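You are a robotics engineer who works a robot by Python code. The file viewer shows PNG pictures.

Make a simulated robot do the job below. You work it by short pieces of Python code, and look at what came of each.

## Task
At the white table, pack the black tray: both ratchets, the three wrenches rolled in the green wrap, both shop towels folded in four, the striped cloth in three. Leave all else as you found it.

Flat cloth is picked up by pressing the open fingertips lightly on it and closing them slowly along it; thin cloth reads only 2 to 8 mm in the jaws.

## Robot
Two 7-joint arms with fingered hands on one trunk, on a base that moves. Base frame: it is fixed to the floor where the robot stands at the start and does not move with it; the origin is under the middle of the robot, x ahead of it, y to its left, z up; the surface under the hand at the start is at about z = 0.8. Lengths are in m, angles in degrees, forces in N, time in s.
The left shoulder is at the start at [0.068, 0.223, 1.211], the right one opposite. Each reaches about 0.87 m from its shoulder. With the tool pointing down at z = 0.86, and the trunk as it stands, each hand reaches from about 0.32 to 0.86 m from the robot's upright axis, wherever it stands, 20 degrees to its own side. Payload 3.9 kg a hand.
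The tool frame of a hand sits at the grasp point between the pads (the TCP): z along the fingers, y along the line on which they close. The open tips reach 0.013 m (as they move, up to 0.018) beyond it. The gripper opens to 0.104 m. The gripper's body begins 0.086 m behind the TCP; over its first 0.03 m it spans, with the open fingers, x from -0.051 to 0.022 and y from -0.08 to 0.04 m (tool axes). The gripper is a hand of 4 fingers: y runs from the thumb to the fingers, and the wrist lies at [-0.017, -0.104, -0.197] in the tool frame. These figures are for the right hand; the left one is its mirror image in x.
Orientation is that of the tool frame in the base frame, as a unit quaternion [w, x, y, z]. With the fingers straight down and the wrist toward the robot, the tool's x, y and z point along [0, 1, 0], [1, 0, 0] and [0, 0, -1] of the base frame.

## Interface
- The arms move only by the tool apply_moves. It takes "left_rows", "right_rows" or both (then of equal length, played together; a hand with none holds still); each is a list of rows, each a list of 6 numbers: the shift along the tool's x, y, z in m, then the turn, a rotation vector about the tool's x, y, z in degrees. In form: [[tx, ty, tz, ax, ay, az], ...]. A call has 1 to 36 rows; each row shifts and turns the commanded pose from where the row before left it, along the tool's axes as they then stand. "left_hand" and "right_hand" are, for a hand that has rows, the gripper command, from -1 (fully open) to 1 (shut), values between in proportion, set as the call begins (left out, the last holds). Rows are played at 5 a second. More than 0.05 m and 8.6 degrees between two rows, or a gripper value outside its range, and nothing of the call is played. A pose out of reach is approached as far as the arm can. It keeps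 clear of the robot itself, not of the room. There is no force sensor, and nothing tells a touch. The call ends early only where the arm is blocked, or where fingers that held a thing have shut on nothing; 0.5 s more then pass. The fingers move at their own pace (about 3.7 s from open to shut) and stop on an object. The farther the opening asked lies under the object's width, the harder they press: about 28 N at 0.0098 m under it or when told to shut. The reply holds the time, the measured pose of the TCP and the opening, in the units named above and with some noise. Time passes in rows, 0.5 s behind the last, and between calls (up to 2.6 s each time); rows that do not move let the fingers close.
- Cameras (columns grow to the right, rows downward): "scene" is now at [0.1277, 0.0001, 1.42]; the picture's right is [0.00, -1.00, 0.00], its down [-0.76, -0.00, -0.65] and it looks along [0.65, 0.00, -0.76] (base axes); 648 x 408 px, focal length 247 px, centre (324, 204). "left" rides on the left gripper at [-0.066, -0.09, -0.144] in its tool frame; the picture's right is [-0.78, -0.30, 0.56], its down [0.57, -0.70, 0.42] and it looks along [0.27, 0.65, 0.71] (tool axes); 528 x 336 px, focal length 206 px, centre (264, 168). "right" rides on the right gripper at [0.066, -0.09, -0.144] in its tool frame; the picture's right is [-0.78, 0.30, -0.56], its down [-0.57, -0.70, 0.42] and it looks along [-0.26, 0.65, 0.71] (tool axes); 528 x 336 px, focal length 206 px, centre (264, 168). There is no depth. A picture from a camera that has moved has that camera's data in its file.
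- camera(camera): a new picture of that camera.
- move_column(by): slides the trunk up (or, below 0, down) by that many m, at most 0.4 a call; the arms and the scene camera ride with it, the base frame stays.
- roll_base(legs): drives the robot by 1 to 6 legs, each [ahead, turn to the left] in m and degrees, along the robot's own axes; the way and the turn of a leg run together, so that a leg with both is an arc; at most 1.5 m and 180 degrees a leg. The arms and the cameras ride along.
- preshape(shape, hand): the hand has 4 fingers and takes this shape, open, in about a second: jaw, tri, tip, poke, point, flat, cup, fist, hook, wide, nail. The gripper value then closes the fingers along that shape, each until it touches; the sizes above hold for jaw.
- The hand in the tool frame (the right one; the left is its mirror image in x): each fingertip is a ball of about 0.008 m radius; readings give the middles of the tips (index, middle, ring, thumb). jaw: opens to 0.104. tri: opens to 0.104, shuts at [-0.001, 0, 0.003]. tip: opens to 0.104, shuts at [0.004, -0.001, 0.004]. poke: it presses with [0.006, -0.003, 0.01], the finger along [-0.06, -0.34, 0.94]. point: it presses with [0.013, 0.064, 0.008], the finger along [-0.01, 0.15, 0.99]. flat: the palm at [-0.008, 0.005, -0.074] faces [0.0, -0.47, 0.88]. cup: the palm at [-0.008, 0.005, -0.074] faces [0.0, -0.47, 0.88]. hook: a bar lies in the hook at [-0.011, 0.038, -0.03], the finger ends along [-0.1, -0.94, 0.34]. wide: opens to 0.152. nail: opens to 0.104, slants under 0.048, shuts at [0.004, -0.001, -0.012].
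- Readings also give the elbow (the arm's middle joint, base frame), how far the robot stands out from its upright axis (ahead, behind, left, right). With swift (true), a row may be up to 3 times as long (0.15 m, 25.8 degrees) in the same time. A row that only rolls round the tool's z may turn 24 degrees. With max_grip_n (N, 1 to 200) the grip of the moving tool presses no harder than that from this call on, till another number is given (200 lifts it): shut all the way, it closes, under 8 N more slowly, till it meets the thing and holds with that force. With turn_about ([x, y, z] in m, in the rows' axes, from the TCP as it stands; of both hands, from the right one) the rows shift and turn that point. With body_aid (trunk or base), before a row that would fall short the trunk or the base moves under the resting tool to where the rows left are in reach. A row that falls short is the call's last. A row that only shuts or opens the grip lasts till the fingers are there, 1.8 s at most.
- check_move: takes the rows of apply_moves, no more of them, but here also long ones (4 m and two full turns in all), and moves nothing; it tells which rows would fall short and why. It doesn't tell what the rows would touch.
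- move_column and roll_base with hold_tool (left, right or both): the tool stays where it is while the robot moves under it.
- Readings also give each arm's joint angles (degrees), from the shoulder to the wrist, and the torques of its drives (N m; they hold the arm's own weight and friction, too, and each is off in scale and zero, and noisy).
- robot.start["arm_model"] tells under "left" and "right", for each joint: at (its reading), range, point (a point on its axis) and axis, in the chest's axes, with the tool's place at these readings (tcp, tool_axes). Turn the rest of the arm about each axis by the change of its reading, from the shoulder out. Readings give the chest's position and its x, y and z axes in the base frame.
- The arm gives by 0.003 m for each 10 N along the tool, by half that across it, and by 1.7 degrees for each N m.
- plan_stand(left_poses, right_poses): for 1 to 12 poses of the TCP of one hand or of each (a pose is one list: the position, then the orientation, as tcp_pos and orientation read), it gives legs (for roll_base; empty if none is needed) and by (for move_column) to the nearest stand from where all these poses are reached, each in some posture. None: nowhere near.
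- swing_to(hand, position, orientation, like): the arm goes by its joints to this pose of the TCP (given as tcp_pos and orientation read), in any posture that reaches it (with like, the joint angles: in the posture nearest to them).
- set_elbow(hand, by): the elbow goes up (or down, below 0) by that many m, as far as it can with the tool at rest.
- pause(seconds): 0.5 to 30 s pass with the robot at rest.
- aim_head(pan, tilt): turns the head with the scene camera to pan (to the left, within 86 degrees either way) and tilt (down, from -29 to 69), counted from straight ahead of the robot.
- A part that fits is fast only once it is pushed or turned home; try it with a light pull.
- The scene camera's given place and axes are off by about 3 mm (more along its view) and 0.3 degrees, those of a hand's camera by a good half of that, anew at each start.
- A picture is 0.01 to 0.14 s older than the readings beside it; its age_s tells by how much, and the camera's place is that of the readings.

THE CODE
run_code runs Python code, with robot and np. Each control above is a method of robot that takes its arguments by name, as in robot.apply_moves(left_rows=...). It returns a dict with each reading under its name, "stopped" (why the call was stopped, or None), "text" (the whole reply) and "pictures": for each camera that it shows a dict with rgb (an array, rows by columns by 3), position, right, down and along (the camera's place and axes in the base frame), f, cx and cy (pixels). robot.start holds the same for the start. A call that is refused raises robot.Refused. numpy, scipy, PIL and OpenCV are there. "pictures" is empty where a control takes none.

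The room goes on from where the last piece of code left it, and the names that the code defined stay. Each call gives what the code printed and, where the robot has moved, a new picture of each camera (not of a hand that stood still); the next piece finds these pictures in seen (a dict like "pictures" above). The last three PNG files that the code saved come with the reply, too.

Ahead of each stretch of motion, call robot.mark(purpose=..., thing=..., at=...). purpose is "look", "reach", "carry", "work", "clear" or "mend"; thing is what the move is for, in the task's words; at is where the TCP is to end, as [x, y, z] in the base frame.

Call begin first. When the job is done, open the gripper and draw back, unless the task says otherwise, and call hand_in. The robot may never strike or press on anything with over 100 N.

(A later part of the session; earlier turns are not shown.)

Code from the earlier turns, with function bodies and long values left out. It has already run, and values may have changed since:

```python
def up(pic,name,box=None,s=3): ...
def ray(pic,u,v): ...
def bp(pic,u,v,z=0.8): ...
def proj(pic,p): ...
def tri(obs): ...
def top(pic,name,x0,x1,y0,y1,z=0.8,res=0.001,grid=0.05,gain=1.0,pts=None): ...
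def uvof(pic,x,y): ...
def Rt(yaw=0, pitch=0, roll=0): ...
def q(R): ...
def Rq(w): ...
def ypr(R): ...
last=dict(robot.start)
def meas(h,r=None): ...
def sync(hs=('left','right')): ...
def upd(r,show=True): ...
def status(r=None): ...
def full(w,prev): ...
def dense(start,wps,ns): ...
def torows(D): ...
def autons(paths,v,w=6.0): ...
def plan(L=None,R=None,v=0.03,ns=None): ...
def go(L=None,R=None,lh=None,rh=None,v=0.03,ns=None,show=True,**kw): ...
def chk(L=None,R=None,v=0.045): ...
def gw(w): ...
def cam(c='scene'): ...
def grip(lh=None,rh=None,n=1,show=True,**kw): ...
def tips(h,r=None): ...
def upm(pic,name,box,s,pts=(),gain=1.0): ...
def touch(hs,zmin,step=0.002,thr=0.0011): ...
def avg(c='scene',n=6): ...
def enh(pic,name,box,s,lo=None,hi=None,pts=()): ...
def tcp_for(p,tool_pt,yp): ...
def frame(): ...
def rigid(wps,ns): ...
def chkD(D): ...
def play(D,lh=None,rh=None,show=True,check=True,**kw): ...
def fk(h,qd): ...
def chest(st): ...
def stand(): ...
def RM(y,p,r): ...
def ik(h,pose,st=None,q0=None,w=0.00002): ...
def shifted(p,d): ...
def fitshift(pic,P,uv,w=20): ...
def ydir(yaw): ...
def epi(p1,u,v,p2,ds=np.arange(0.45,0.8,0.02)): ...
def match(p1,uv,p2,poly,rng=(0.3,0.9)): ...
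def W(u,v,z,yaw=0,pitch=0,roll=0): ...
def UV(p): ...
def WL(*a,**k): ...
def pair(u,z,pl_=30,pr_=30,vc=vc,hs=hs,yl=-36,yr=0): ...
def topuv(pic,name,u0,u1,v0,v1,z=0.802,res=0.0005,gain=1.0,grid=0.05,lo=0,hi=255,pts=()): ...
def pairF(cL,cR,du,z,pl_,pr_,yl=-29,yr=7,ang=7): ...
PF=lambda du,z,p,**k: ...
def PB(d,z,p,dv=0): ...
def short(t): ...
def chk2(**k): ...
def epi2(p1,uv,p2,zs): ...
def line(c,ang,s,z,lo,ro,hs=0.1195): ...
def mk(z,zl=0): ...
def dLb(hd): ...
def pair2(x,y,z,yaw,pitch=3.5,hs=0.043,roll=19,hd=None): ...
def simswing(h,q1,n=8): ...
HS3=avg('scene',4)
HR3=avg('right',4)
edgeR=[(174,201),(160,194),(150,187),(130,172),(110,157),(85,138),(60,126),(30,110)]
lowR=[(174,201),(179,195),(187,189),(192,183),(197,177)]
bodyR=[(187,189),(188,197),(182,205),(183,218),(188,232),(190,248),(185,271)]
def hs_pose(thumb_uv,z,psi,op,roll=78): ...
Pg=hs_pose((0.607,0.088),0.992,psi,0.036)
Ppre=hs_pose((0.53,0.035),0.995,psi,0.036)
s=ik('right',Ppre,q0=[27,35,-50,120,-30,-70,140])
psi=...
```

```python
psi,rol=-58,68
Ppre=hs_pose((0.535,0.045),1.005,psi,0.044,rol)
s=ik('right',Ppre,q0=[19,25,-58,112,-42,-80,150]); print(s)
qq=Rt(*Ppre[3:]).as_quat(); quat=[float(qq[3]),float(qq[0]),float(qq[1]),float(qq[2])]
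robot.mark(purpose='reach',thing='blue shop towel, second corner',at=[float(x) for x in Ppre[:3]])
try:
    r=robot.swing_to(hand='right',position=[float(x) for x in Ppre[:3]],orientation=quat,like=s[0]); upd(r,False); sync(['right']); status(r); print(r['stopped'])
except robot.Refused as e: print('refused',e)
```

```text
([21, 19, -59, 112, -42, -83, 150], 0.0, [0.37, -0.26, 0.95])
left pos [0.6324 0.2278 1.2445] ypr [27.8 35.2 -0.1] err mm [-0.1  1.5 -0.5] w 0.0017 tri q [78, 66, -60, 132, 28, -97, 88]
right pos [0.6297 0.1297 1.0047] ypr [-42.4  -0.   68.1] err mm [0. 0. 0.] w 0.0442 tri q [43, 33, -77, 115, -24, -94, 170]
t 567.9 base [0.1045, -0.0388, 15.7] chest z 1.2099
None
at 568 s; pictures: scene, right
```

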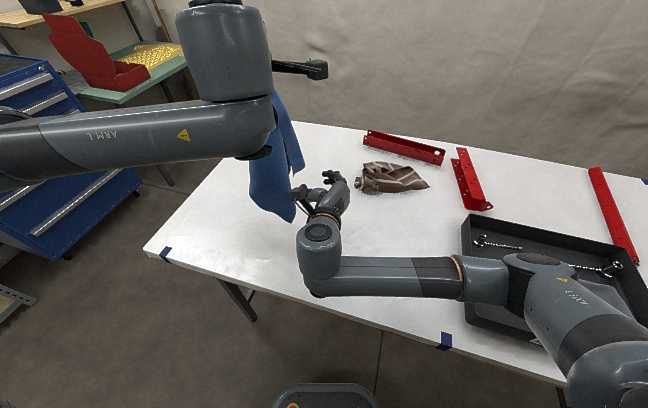

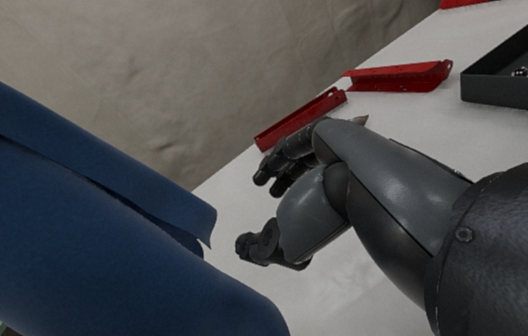

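```python
HS4=avg('scene',4); HR4=avg('right',5)
enh(HR4,'/tmp/b.png',(120,160,290,290),6,lo=5,hi=150,pts=list(tips('right')))
enh(HS4,'/tmp/a.png',(270,140,350,215),11,lo=30,hi=230,pts=list(tips('right')))
print(np.round([UV(x) for x in tips('right')],3))
p_,e_=tri([(HS4,293.3,177),(HR4,211,250)]); print(np.round(UV(p_),3),e_)
p_,e_=tri([(HR3,174,201),(HR4,211,250)]); print(np.round(UV(p_),3),e_)
Pg=hs_pose((0.607,0.088),0.992,psi,0.044,rol)
print(chk2(R=[hs_pose((0.578,0.085),0.994,psi,0.044,rol),Pg]))
```

```text
[[ 0.574 -0.003  1.013]
 [ 0.567 -0.005  0.993]
 [ 0.495 -0.007  0.997]
 [ 0.537  0.048  1.004]]
[0.589 0.078 0.987] [array([-0., -0.]), array([ 0., -0.])]
[0.603 0.081 0.974] [array([-0.1, -0.6]), array([0.7, 0.7])]
every row is in reach
at 568 s; pictures: scene, b.png, a.png
```

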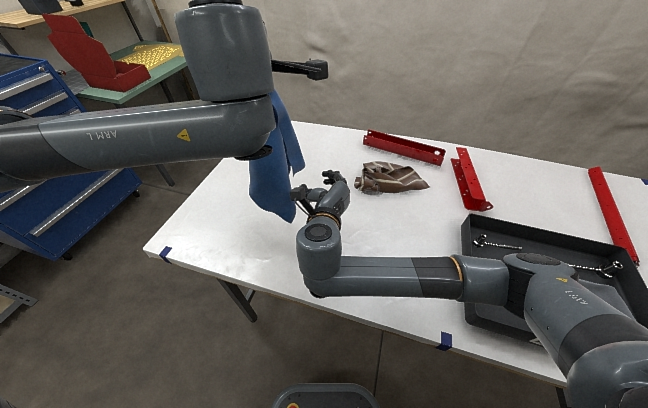

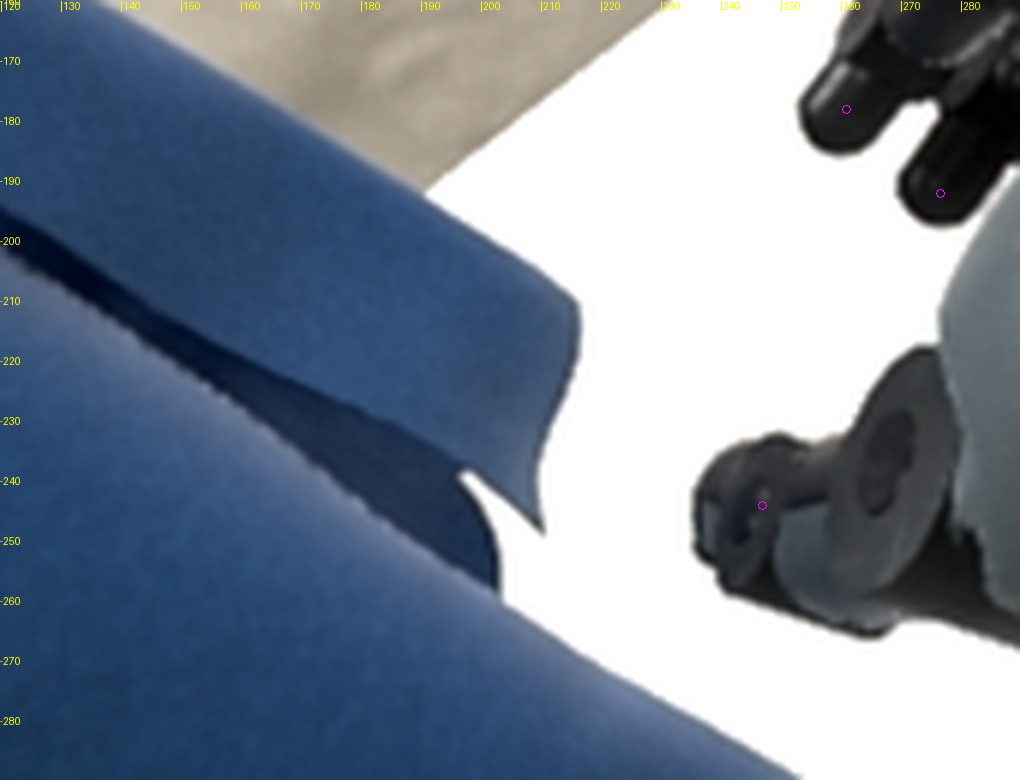

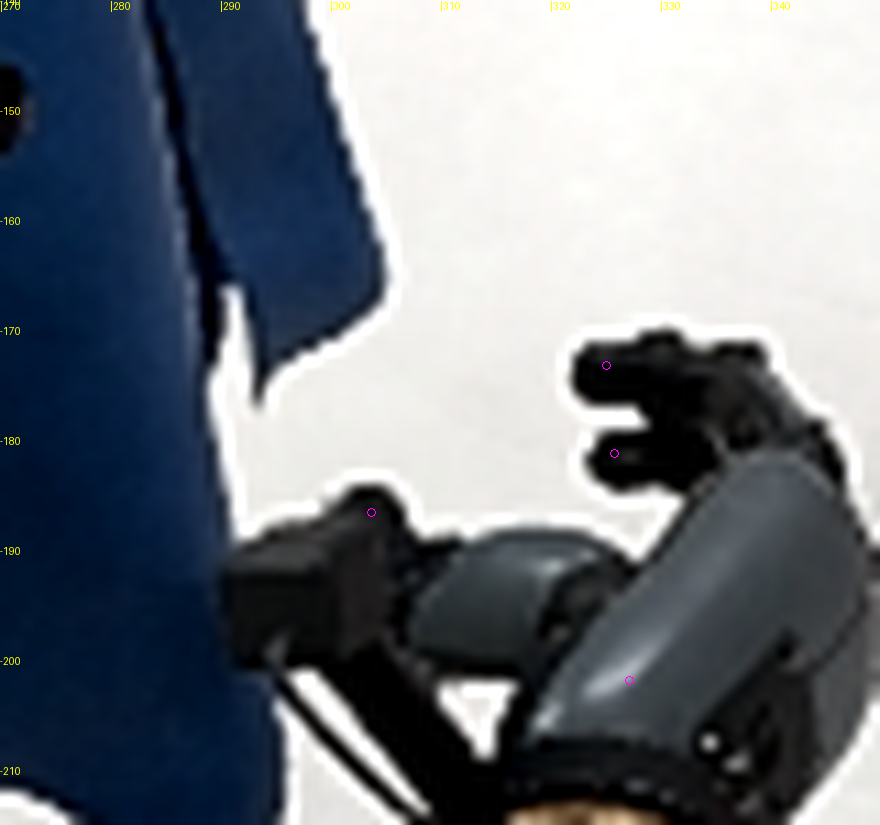

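```python
P1=hs_pose((0.572,0.084),0.993,psi,0.044,rol); P2=hs_pose((0.592,0.090),0.990,psi,0.044,rol); Pg=hs_pose((0.610,0.090),0.990,psi,0.044,rol)
robot.mark(purpose='reach',thing='blue shop towel, second corner',at=[float(x) for x in Pg[:3]])
r=go(R=[P1,P2,Pg],ns=[4,3,3])
HS5=avg('scene',3); HR5=avg('right',4)
enh(HR5,'/tmp/b.png',(150,140,320,290),6,lo=5,hi=150,pts=list(tips('right')))
print(np.round([UV(x) for x in tips('right')],3))
HL5=avg('left',2); upm(HL5,'/tmp/c.png',(340,230,500,336),6,gain=1.4)
```

```text
left pos [0.6323 0.2278 1.2443] ypr [27.8 35.2 -0.1] err mm [-0.2  1.5 -0.7] w 0.0017 tri q [79, 66, -60, 132, 28, -97, 88]
right pos [0.6893 0.1926 0.9896] ypr [-42.5   0.1  67.8] err mm [-0.3 -0.1 -0.4] w 0.0442 tri q [34, 13, -60, 92, -35, -78, 156]
t 570.4 base [0.1045, -0.0388, 15.7] chest z 1.2093
[[0.648 0.041 0.997]
 [0.641 0.039 0.978]
 [0.569 0.037 0.982]
 [0.612 0.092 0.989]]
at 571 s; pictures: scene, right, b.png, c.png
```

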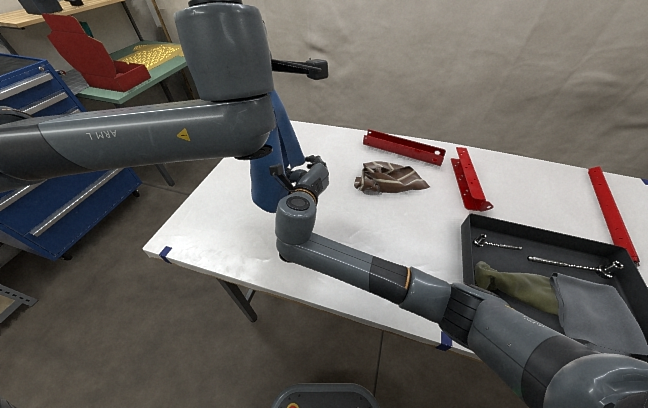

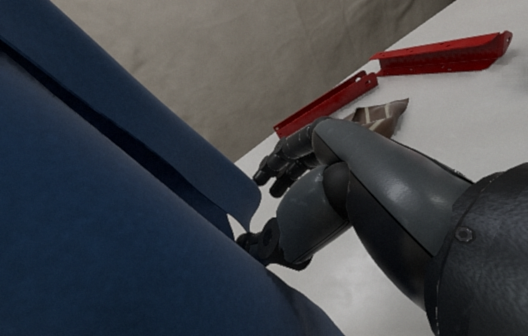

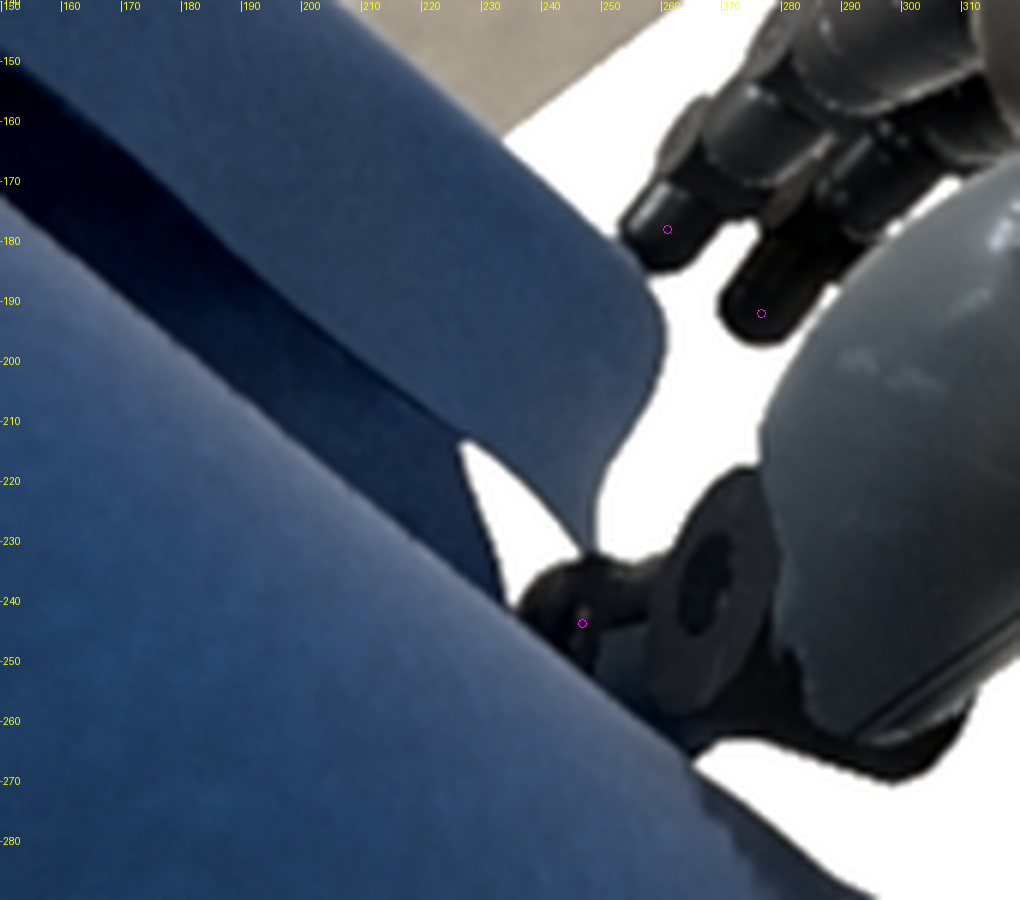

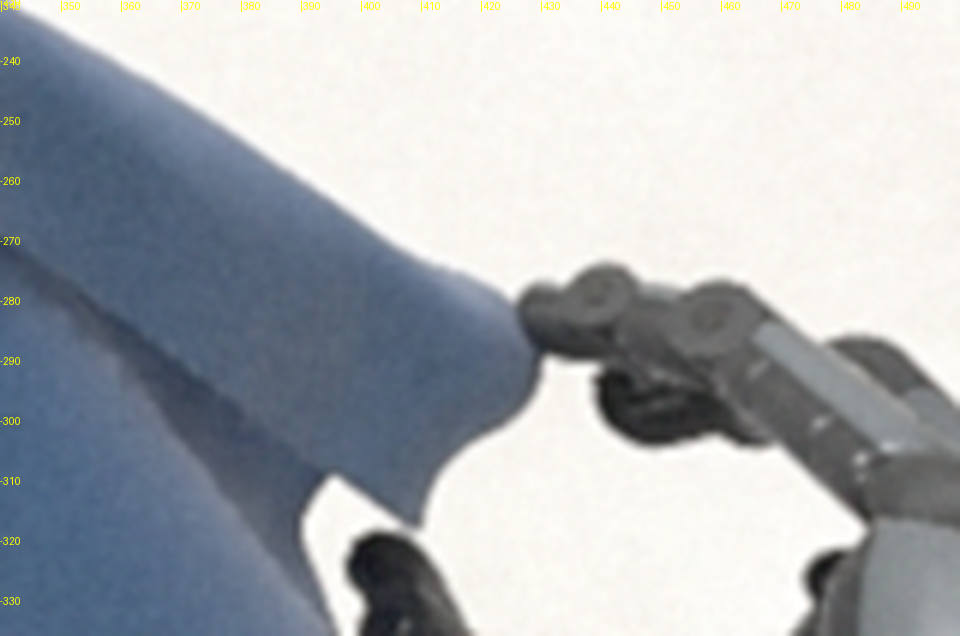

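```python
HL5=avg('left',3); HR5=avg('right',4)
t=tips('right')
d,res=fitshift(HL5,[t[0],t[3]],[(430.5,282.5),(403.5,324.5)],w=20); print(d,res)
L5=shifted(HL5,d)
edgeR=[(249,236),(247,231),(238,221),(227,213),(200,193),(170,165),(150,150)]
for uv in [(409.5,317.5),(402,313),(395,308.5),(380,298),(360,284)]:
    p_,e_=match(L5,uv,HR5,edgeR,rng=(0.2,0.6)); print('edge',uv,np.round(UV(p_),3),e_)
lowR=[(249,236),(249,225),(252,215),(258,207),(261,197),(258,186)]
for uv in [(411,311),(415,305),(422,301),(428,295),(430,288)]:
    p_,e_=match(L5,uv,HR5,lowR,rng=(0.2,0.6)); print('low',uv,np.round(UV(p_),3),e_)
bodyR=[(226,214),(230,226),(234,240)]
for uv in [(394,310),(390,317),(391,325),(395,335)]:
    p_,e_=match(L5,uv,HR5,bodyR,rng=(0.2,0.6)); print('body',uv,np.round(UV(p_),3),e_)
```

```text
[-0.0059 -0.011  -0.0121] [ 0.6  0.4 -0.6 -0.4 -0.1 -0.2 -0.2]
edge (409.5, 317.5) [0.623 0.084 0.979] 4.1
edge (402, 313) [0.614 0.085 1.005] 0.1
edge (395, 308.5) [0.609 0.086 1.024] 0.2
edge (380, 298) [0.599 0.088 1.059] 0.5
edge (360, 284) [0.598 0.095 1.089] 14.2
low (411, 311) [0.62  0.076 0.996] 0.2
low (415, 305) [0.63 0.07 0.99] 0.2
low (422, 301) [0.633 0.061 0.99 ] 0.0
low (428, 295) [0.643 0.052 0.984] 2.1
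low (430, 288) [0.662 0.049 0.97 ] 2.5
body (394, 310) [0.606 0.087 1.025] 0.2
body (390, 317) [0.613 0.1   1.003] 6.9
body (391, 325) [0.597 0.098 1.016] 6.0
body (395, 335) [0.578 0.092 1.03 ] 0.2
at 571 s; pictures: none, as the robot has not moved
```

```python
psi=-54
Pg=hs_pose((0.630,0.091),0.997,psi,0.044,rol)
r=go(R=[Pg],ns=[4])
HR5=avg('right',4)
enh(HR5,'/tmp/b.png',(150,140,320,290),6,lo=5,hi=150,pts=list(tips('right')))
print(np.round([UV(x) for x in tips('right')],3))
HL5=avg('left',2); upm(HL5,'/tmp/c.png',(340,230,500,336),6,gain=1.4)
```

```text
left pos [0.6325 0.2277 1.2445] ypr [27.8 35.2 -0.1] err mm [ 0.   1.4 -0.5] w 0.0017 tri q [79, 66, -60, 132, 28, -97, 88]
right pos [0.7096 0.2005 0.9969] ypr [-38.4   0.1  67.8] err mm [-0.3 -0.2 -0.1] w 0.0442 tri q [36, 15, -58, 91, -31, -73, 154]
t 572.2 base [0.1045, -0.0388, 15.7] chest z 1.2096
[[0.672 0.045 1.005]
 [0.664 0.043 0.985]
 [0.593 0.035 0.99 ]
 [0.631 0.093 0.996]]
at 574 s; pictures: scene, right, b.png, c.png
```

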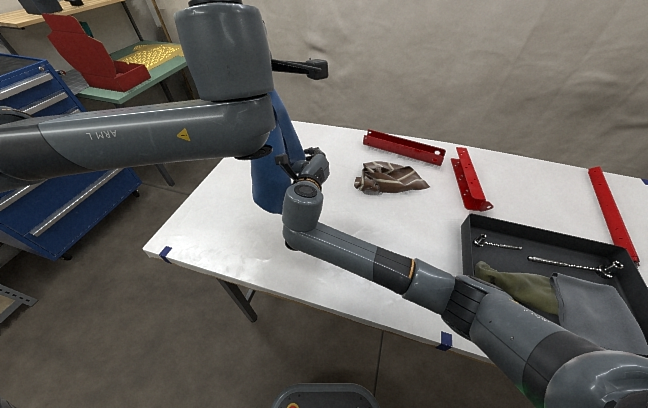

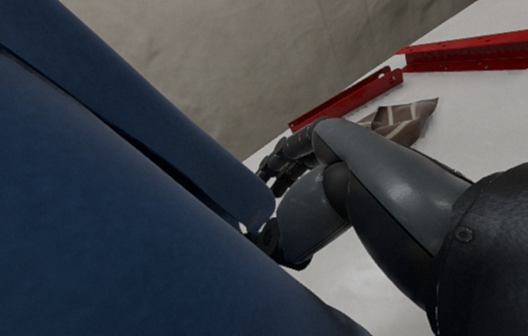

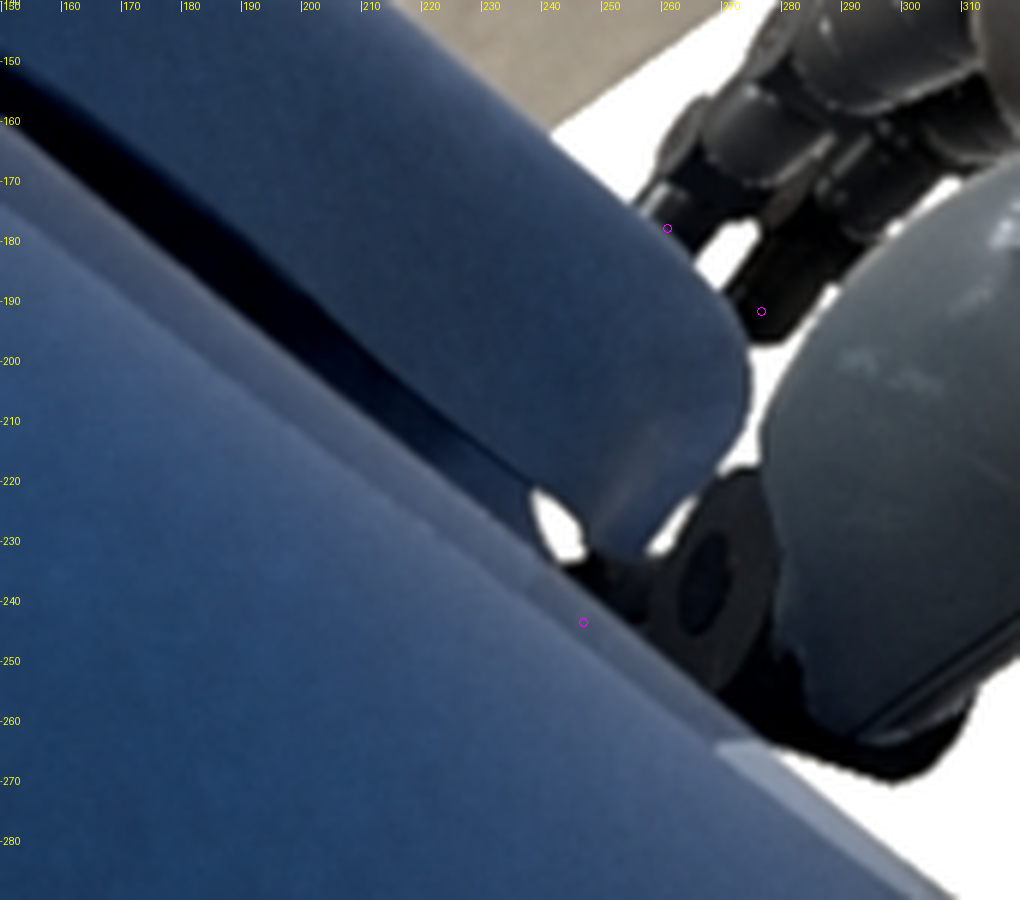

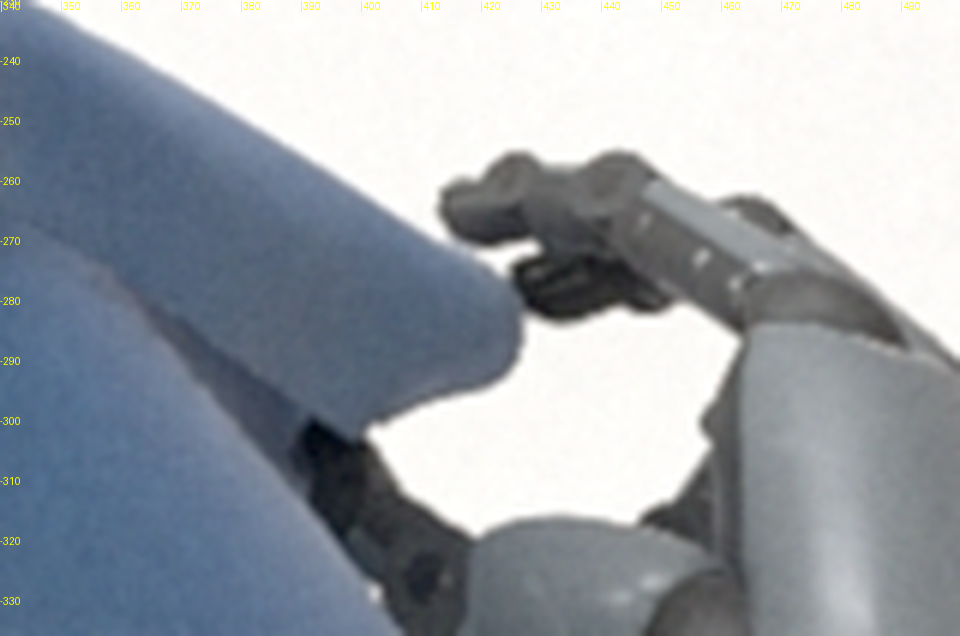

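```python
L5=shifted(HL5,d)
edgeR=[(248,232),(246,227),(238,221),(220,208),(200,190),(170,165),(150,150)]
for uv in [(397,303),(392,299.5),(385,295),(378,290),(368,283)]:
    p_,e_=match(L5,uv,HR5,edgeR,rng=(0.2,0.6)); print('edge',uv,np.round(UV(p_),3),e_)
lowR=[(257,232),(263,225),(270,217),(274,208),(275,200),(270,190)]
for uv in [(401,301),(408,297.5),(416,295),(423,293),(427,287)]:
    p_,e_=match(L5,uv,HR5,lowR,rng=(0.2,0.6)); print('low',uv,np.round(UV(p_),3),e_)
enh(HR5,'/tmp/b.png',(215,195,285,255),14,lo=5,hi=80,pts=list(tips('right')))
enh(L5,'/tmp/c.png',(365,275,435,330),14,lo=20,hi=160,pts=list(tips('right')))
print(UV(HR5['position']),UV(L5['position']))
```

```text
edge (397, 303) [0.623 0.085 1.011] 0.8
edge (392, 299.5) [0.616 0.084 1.029] 0.1
edge (385, 295) [0.61  0.086 1.047] 0.1
edge (378, 290) [0.604 0.085 1.066] 0.2
edge (368, 283) [0.596 0.086 1.09 ] 0.4
low (401, 301) [0.634 0.083 0.997] 2.7
low (408, 297.5) [0.643 0.076 0.987] 0.1
low (416, 295) [0.645 0.066 0.986] 0.2
low (423, 293) [0.632 0.054 1.005] 1.4
low (427, 287) [0.651 0.049 0.988] 3.3
[0.5077 0.076  1.1118] [0.4323 0.008  1.2975]
at 574 s; pictures: b.png, c.png
```

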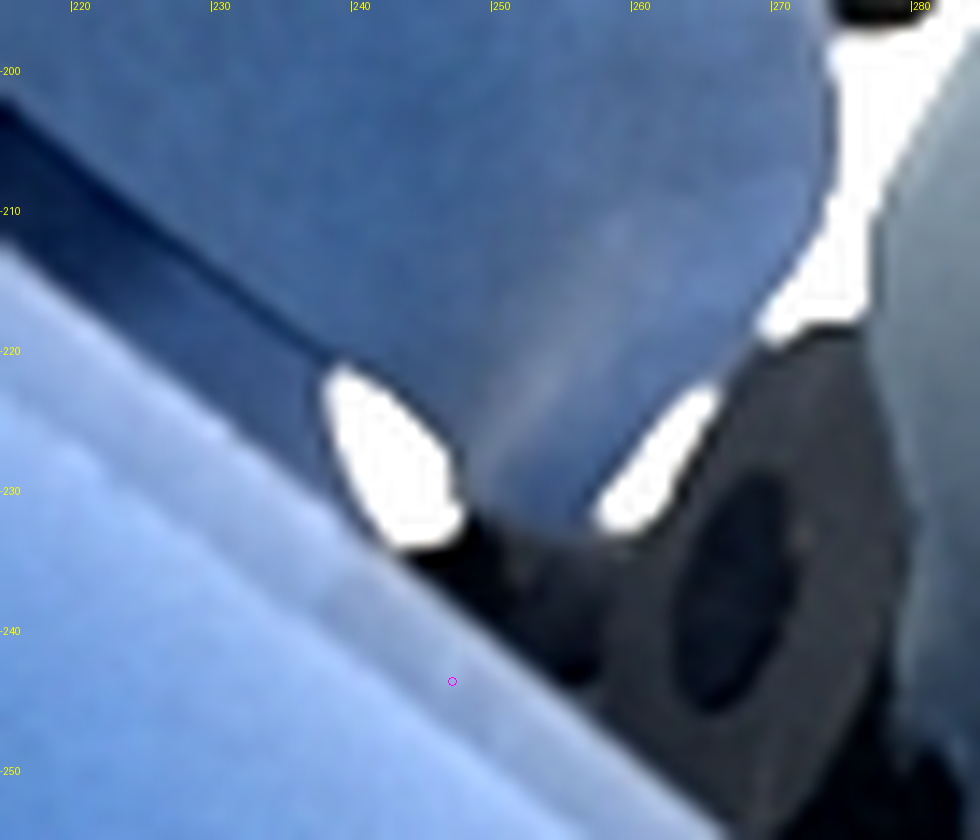

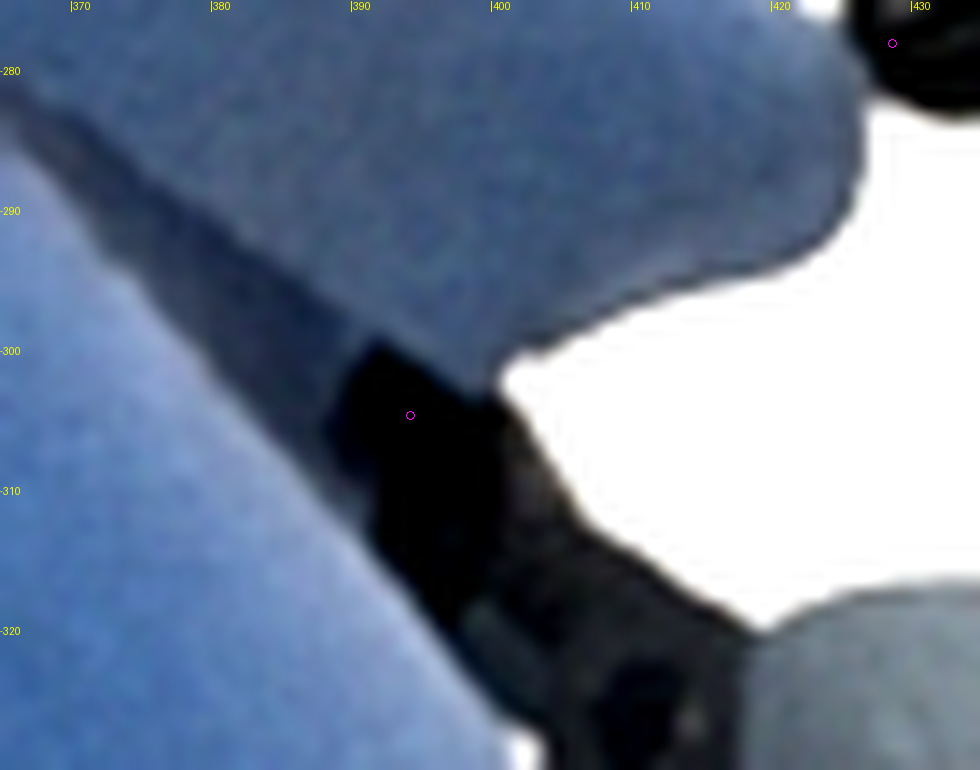

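```python
Ps=[hs_pose((0.631,0.098),1.007,-55,0.044,rol),hs_pose((0.622,0.082),1.006,-58,0.044,rol),hs_pose((0.614,0.064),1.003,-60,0.044,rol)]
r=go(R=Ps,ns=[3,3,3])
HR5=avg('right',4)
enh(HR5,'/tmp/b.png',(170,140,320,290),6.5,lo=5,hi=120,pts=list(tips('right')))
print(np.round([UV(x) for x in tips('right')],3))
HL5=avg('left',2); upm(HL5,'/tmp/c.png',(360,240,500,336),7,gain=1.4)
```

```text
left pos [0.6324 0.2278 1.2446] ypr [27.8 35.2 -0.1] err mm [-0.1  1.5 -0.4] w 0.0017 tri q [79, 66, -60, 132, 28, -97, 88]
right pos [0.6993 0.1678 1.0029] ypr [-44.1   0.   67.7] err mm [-0.4 -0.2 -0.1] w 0.0442 tri q [33, 16, -58, 96, -34, -80, 154]
t 576.2 base [0.1045, -0.0388, 15.7] chest z 1.2092
[[0.651 0.014 1.011]
 [0.643 0.012 0.991]
 [0.571 0.012 0.996]
 [0.615 0.066 1.002]]
at 580 s; pictures: scene, right, b.png, c.png
```

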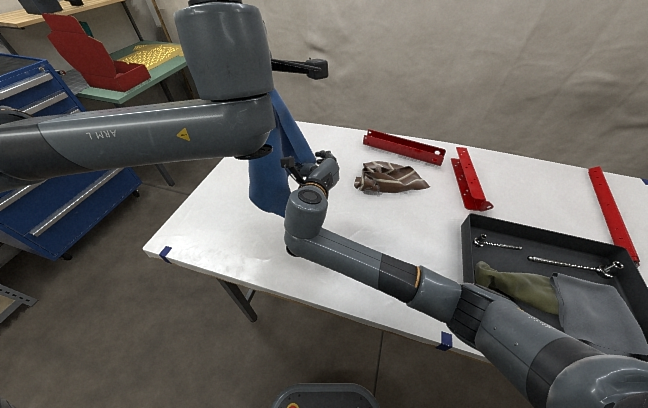

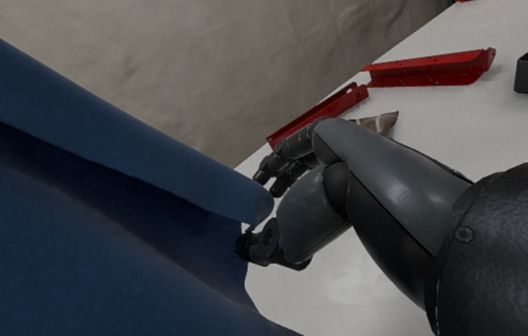

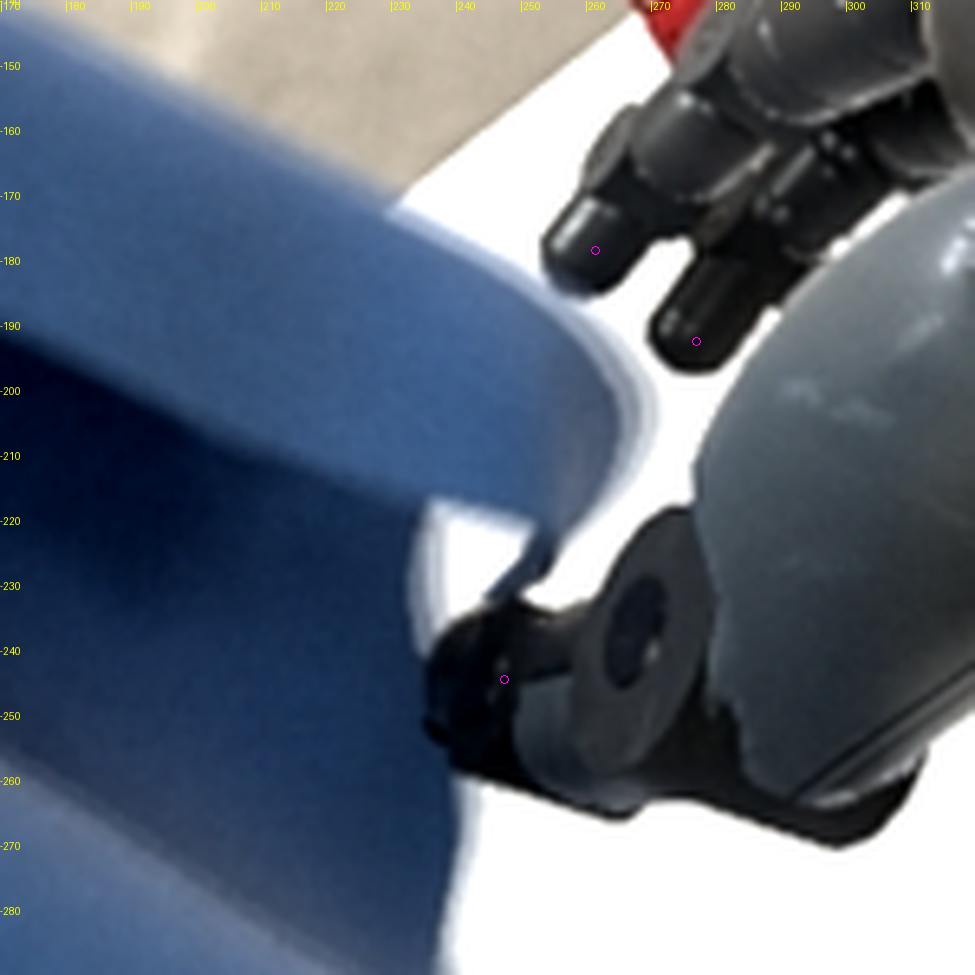

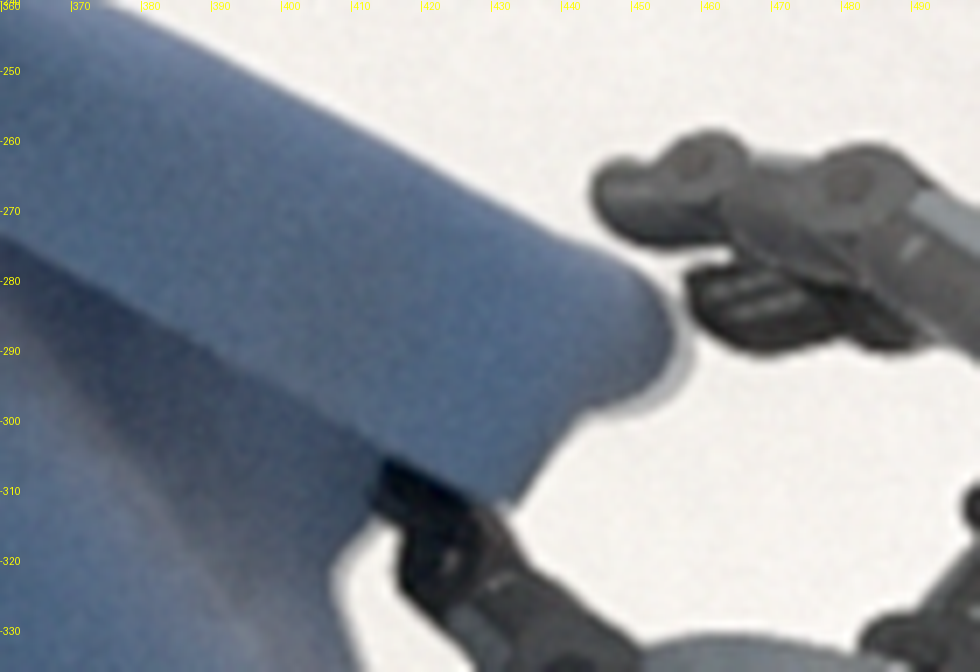

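```python
HR5=avg('right',4); HL5=avg('left',3); L5=shifted(HL5,d); HS5=avg('scene',3)
enh(HR5,'/tmp/b.png',(205,165,295,265),10,lo=5,hi=90,pts=list(tips('right')))
enh(L5,'/tmp/c.png',(385,255,480,336),11,lo=20,hi=170,pts=list(tips('right')))
enh(HS5,'/tmp/a.png',(280,125,345,185),14,lo=10,hi=160,pts=list(tips('right')))
```

```text
at 580 s; pictures: b.png, c.png, a.png
```

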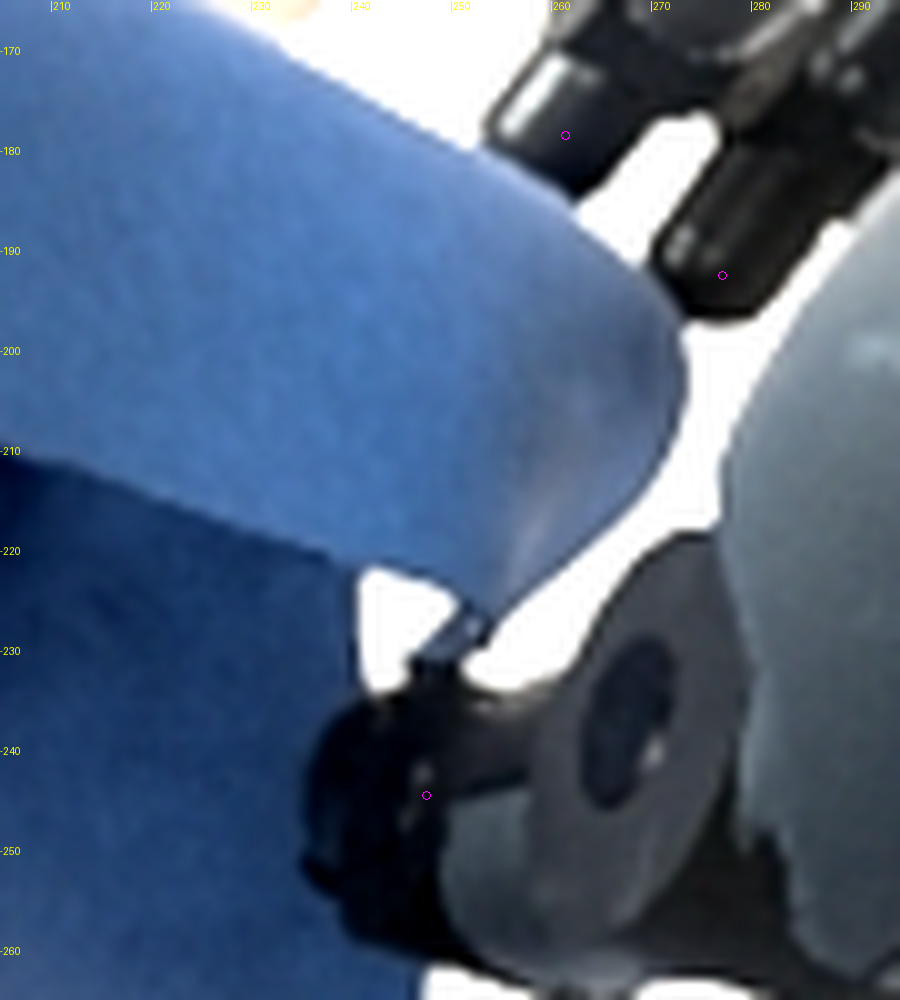

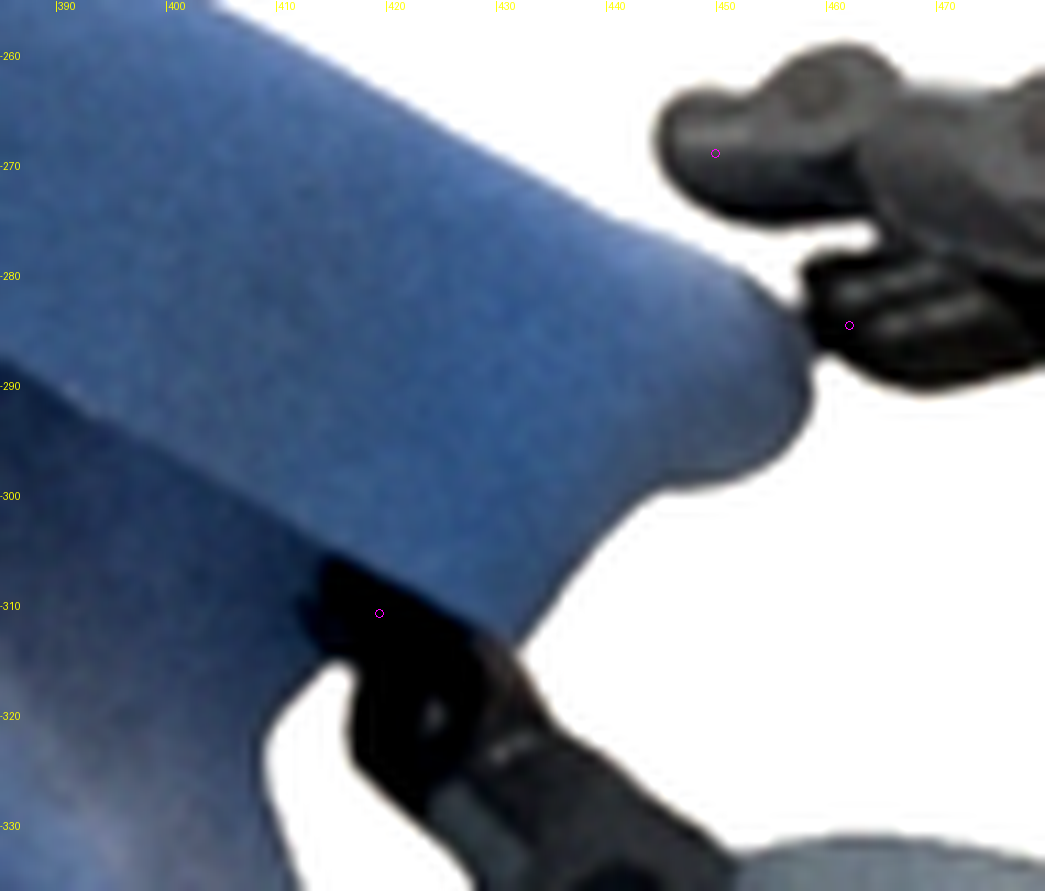

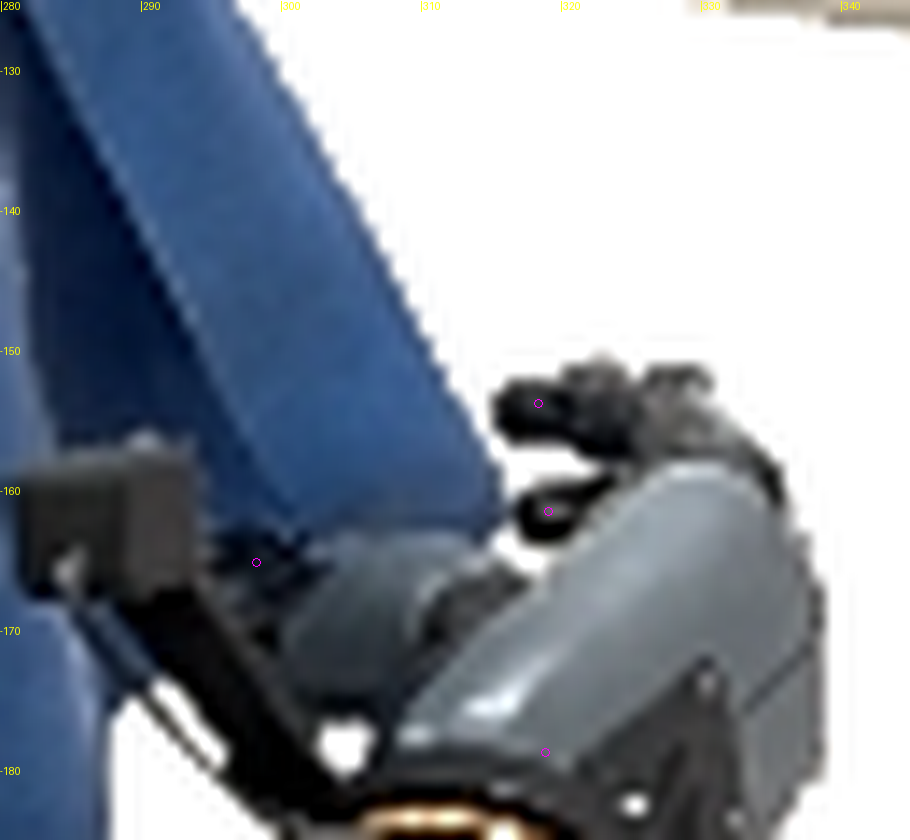

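```python
for yl in (25,35,45):
    print('L',yl,chk2(L=[WL(0.57,0.11,1.24,yl,35,0)]),ik('left',WL(0.57,0.11,1.24,yl,35,0),q0=last['left_joint angles']))
for ps in (-75,-85,-95):
    P=hs_pose((0.62,0.07),1.012,ps,0.044,rol); print('R',ps,chk2(R=[P]),ik('right',P,q0=last['right_joint angles']))
edgeR=[(251,225),(246,222.5),(238,220.5),(222,215),(205,210),(170,191)]
for uv in [(428,312),(421,308.5),(414,305),(400,296.5),(385,288)]:
    p_,e_=match(L5,uv,HR5,edgeR,rng=(0.2,0.6)); print('edge',uv,np.round(UV(p_),3),e_)
lowR=[(254,228),(260,222),(268,215),(273,207),(273,198),(268,191)]
for uv in [(432,313.5),(437,306),(444,299.5),(452,298.5),(457,295),(458.5,288)]:
    p_,e_=match(L5,uv,HR5,lowR,rng=(0.2,0.6)); print('low',uv,np.round(UV(p_),3),e_)
```

```text
L 25 every row is in reach ([84, 57, -64, 126, 28, -112, 94], 0.0, [0.32, 0.41, 1.26])
L 35 every row is in reach ([103, 57, -82, 123, 43, -115, 110], 0.0, [0.32, 0.39, 1.34])
L 45 every row is in reach ([118, 52, -97, 118, 59, -115, 122], 0.0, [0.32, 0.35, 1.39])
R -75 every row is in reach ([37, 5, -57, 86, -39, -95, 159], 0.0, [0.41, -0.16, 0.99])
R -85 every row is in reach ([40, -1, -57, 78, -40, -103, 163], 0.0, [0.41, -0.13, 1.0])
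R -95 every row is in reach ([44, -7, -56, 67, -40, -111, 168], 0.0, [0.4, -0.1, 1.01])
edge (428, 312) [0.598 0.054 1.026] 2.0
edge (421, 308.5) [0.596 0.057 1.036] 0.2
edge (414, 305) [0.595 0.06  1.045] 0.2
edge (400, 296.5) [0.595 0.067 1.062] 0.4
edge (385, 288) [0.59  0.072 1.085] 4.4
low (432, 313.5) [0.597 0.051 1.023] 0.2
low (437, 306) [0.613 0.045 1.009] 0.1
low (444, 299.5) [0.627 0.037 0.995] 0.1
low (452, 298.5) [0.612 0.028 1.018] 0.0
low (457, 295) [0.623 0.022 1.005] 2.9
low (458.5, 288) [0.64  0.018 0.991] 2.6
at 580 s; pictures: scene
```

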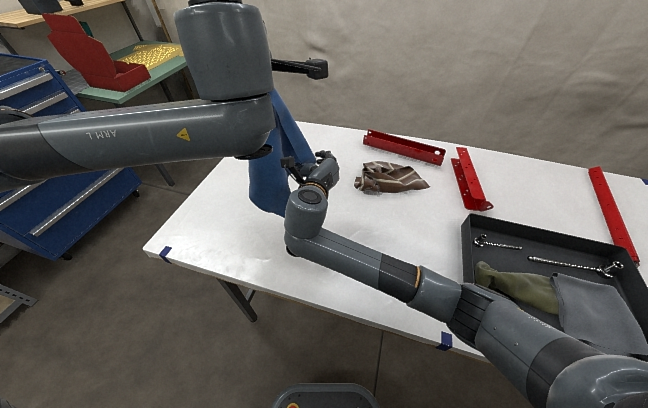

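```python
psi=-80
r=go(L=[WL(0.57,0.115,1.24,24,35,0)],R=[hs_pose((0.621,0.080),1.010,psi,0.044,rol)],ns=[8])
```

```text
left pos [0.6315 0.2331 1.2443] ypr [39.9 35.2 -0.1] err mm [ 0.4  1.9 -0.7] w 0.0017 tri q [83, 59, -64, 127, 28, -110, 94]
right pos [0.6934 0.179  1.0102] ypr [-64.3   0.1  68. ] err mm [-0.3 -0.2  0.2] w 0.0442 tri q [39, 0, -57, 79, -41, -98, 161]
t 582.0 base [0.1045, -0.0388, 15.7] chest z 1.2097
at 582 s; pictures: scene, right, left
```

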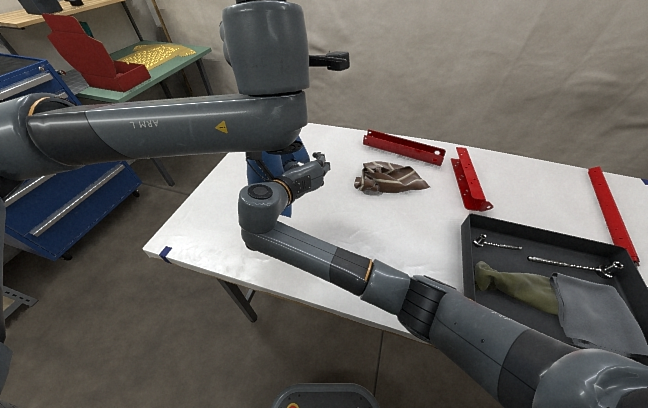

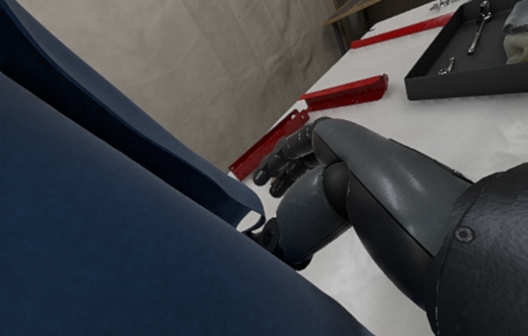

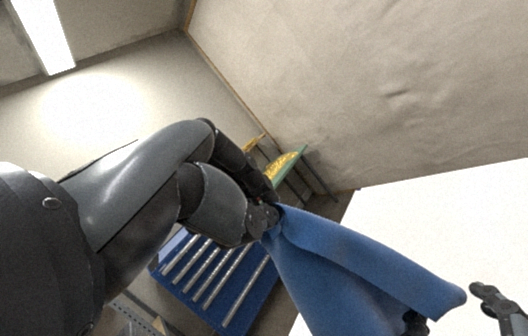

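```python
HR5=avg('right',4); HL5=avg('left',3); L5=shifted(HL5,d); HS5=avg('scene',3)
enh(HR5,'/tmp/b.png',(195,155,305,275),8,lo=5,hi=90,pts=list(tips('right')))
enh(L5,'/tmp/c.png',(385,245,510,336),8,lo=20,hi=170,pts=list(tips('right')))
enh(HS5,'/tmp/a.png',(270,125,335,185),14,lo=10,hi=160,pts=list(tips('right')))
print(np.round([UV(x) for x in tips('right')],3))
```

```text
[[0.638 0.02  1.018]
 [0.631 0.021 0.998]
 [0.563 0.046 1.003]
 [0.623 0.081 1.009]]
at 582 s; pictures: b.png, c.png, a.png
```

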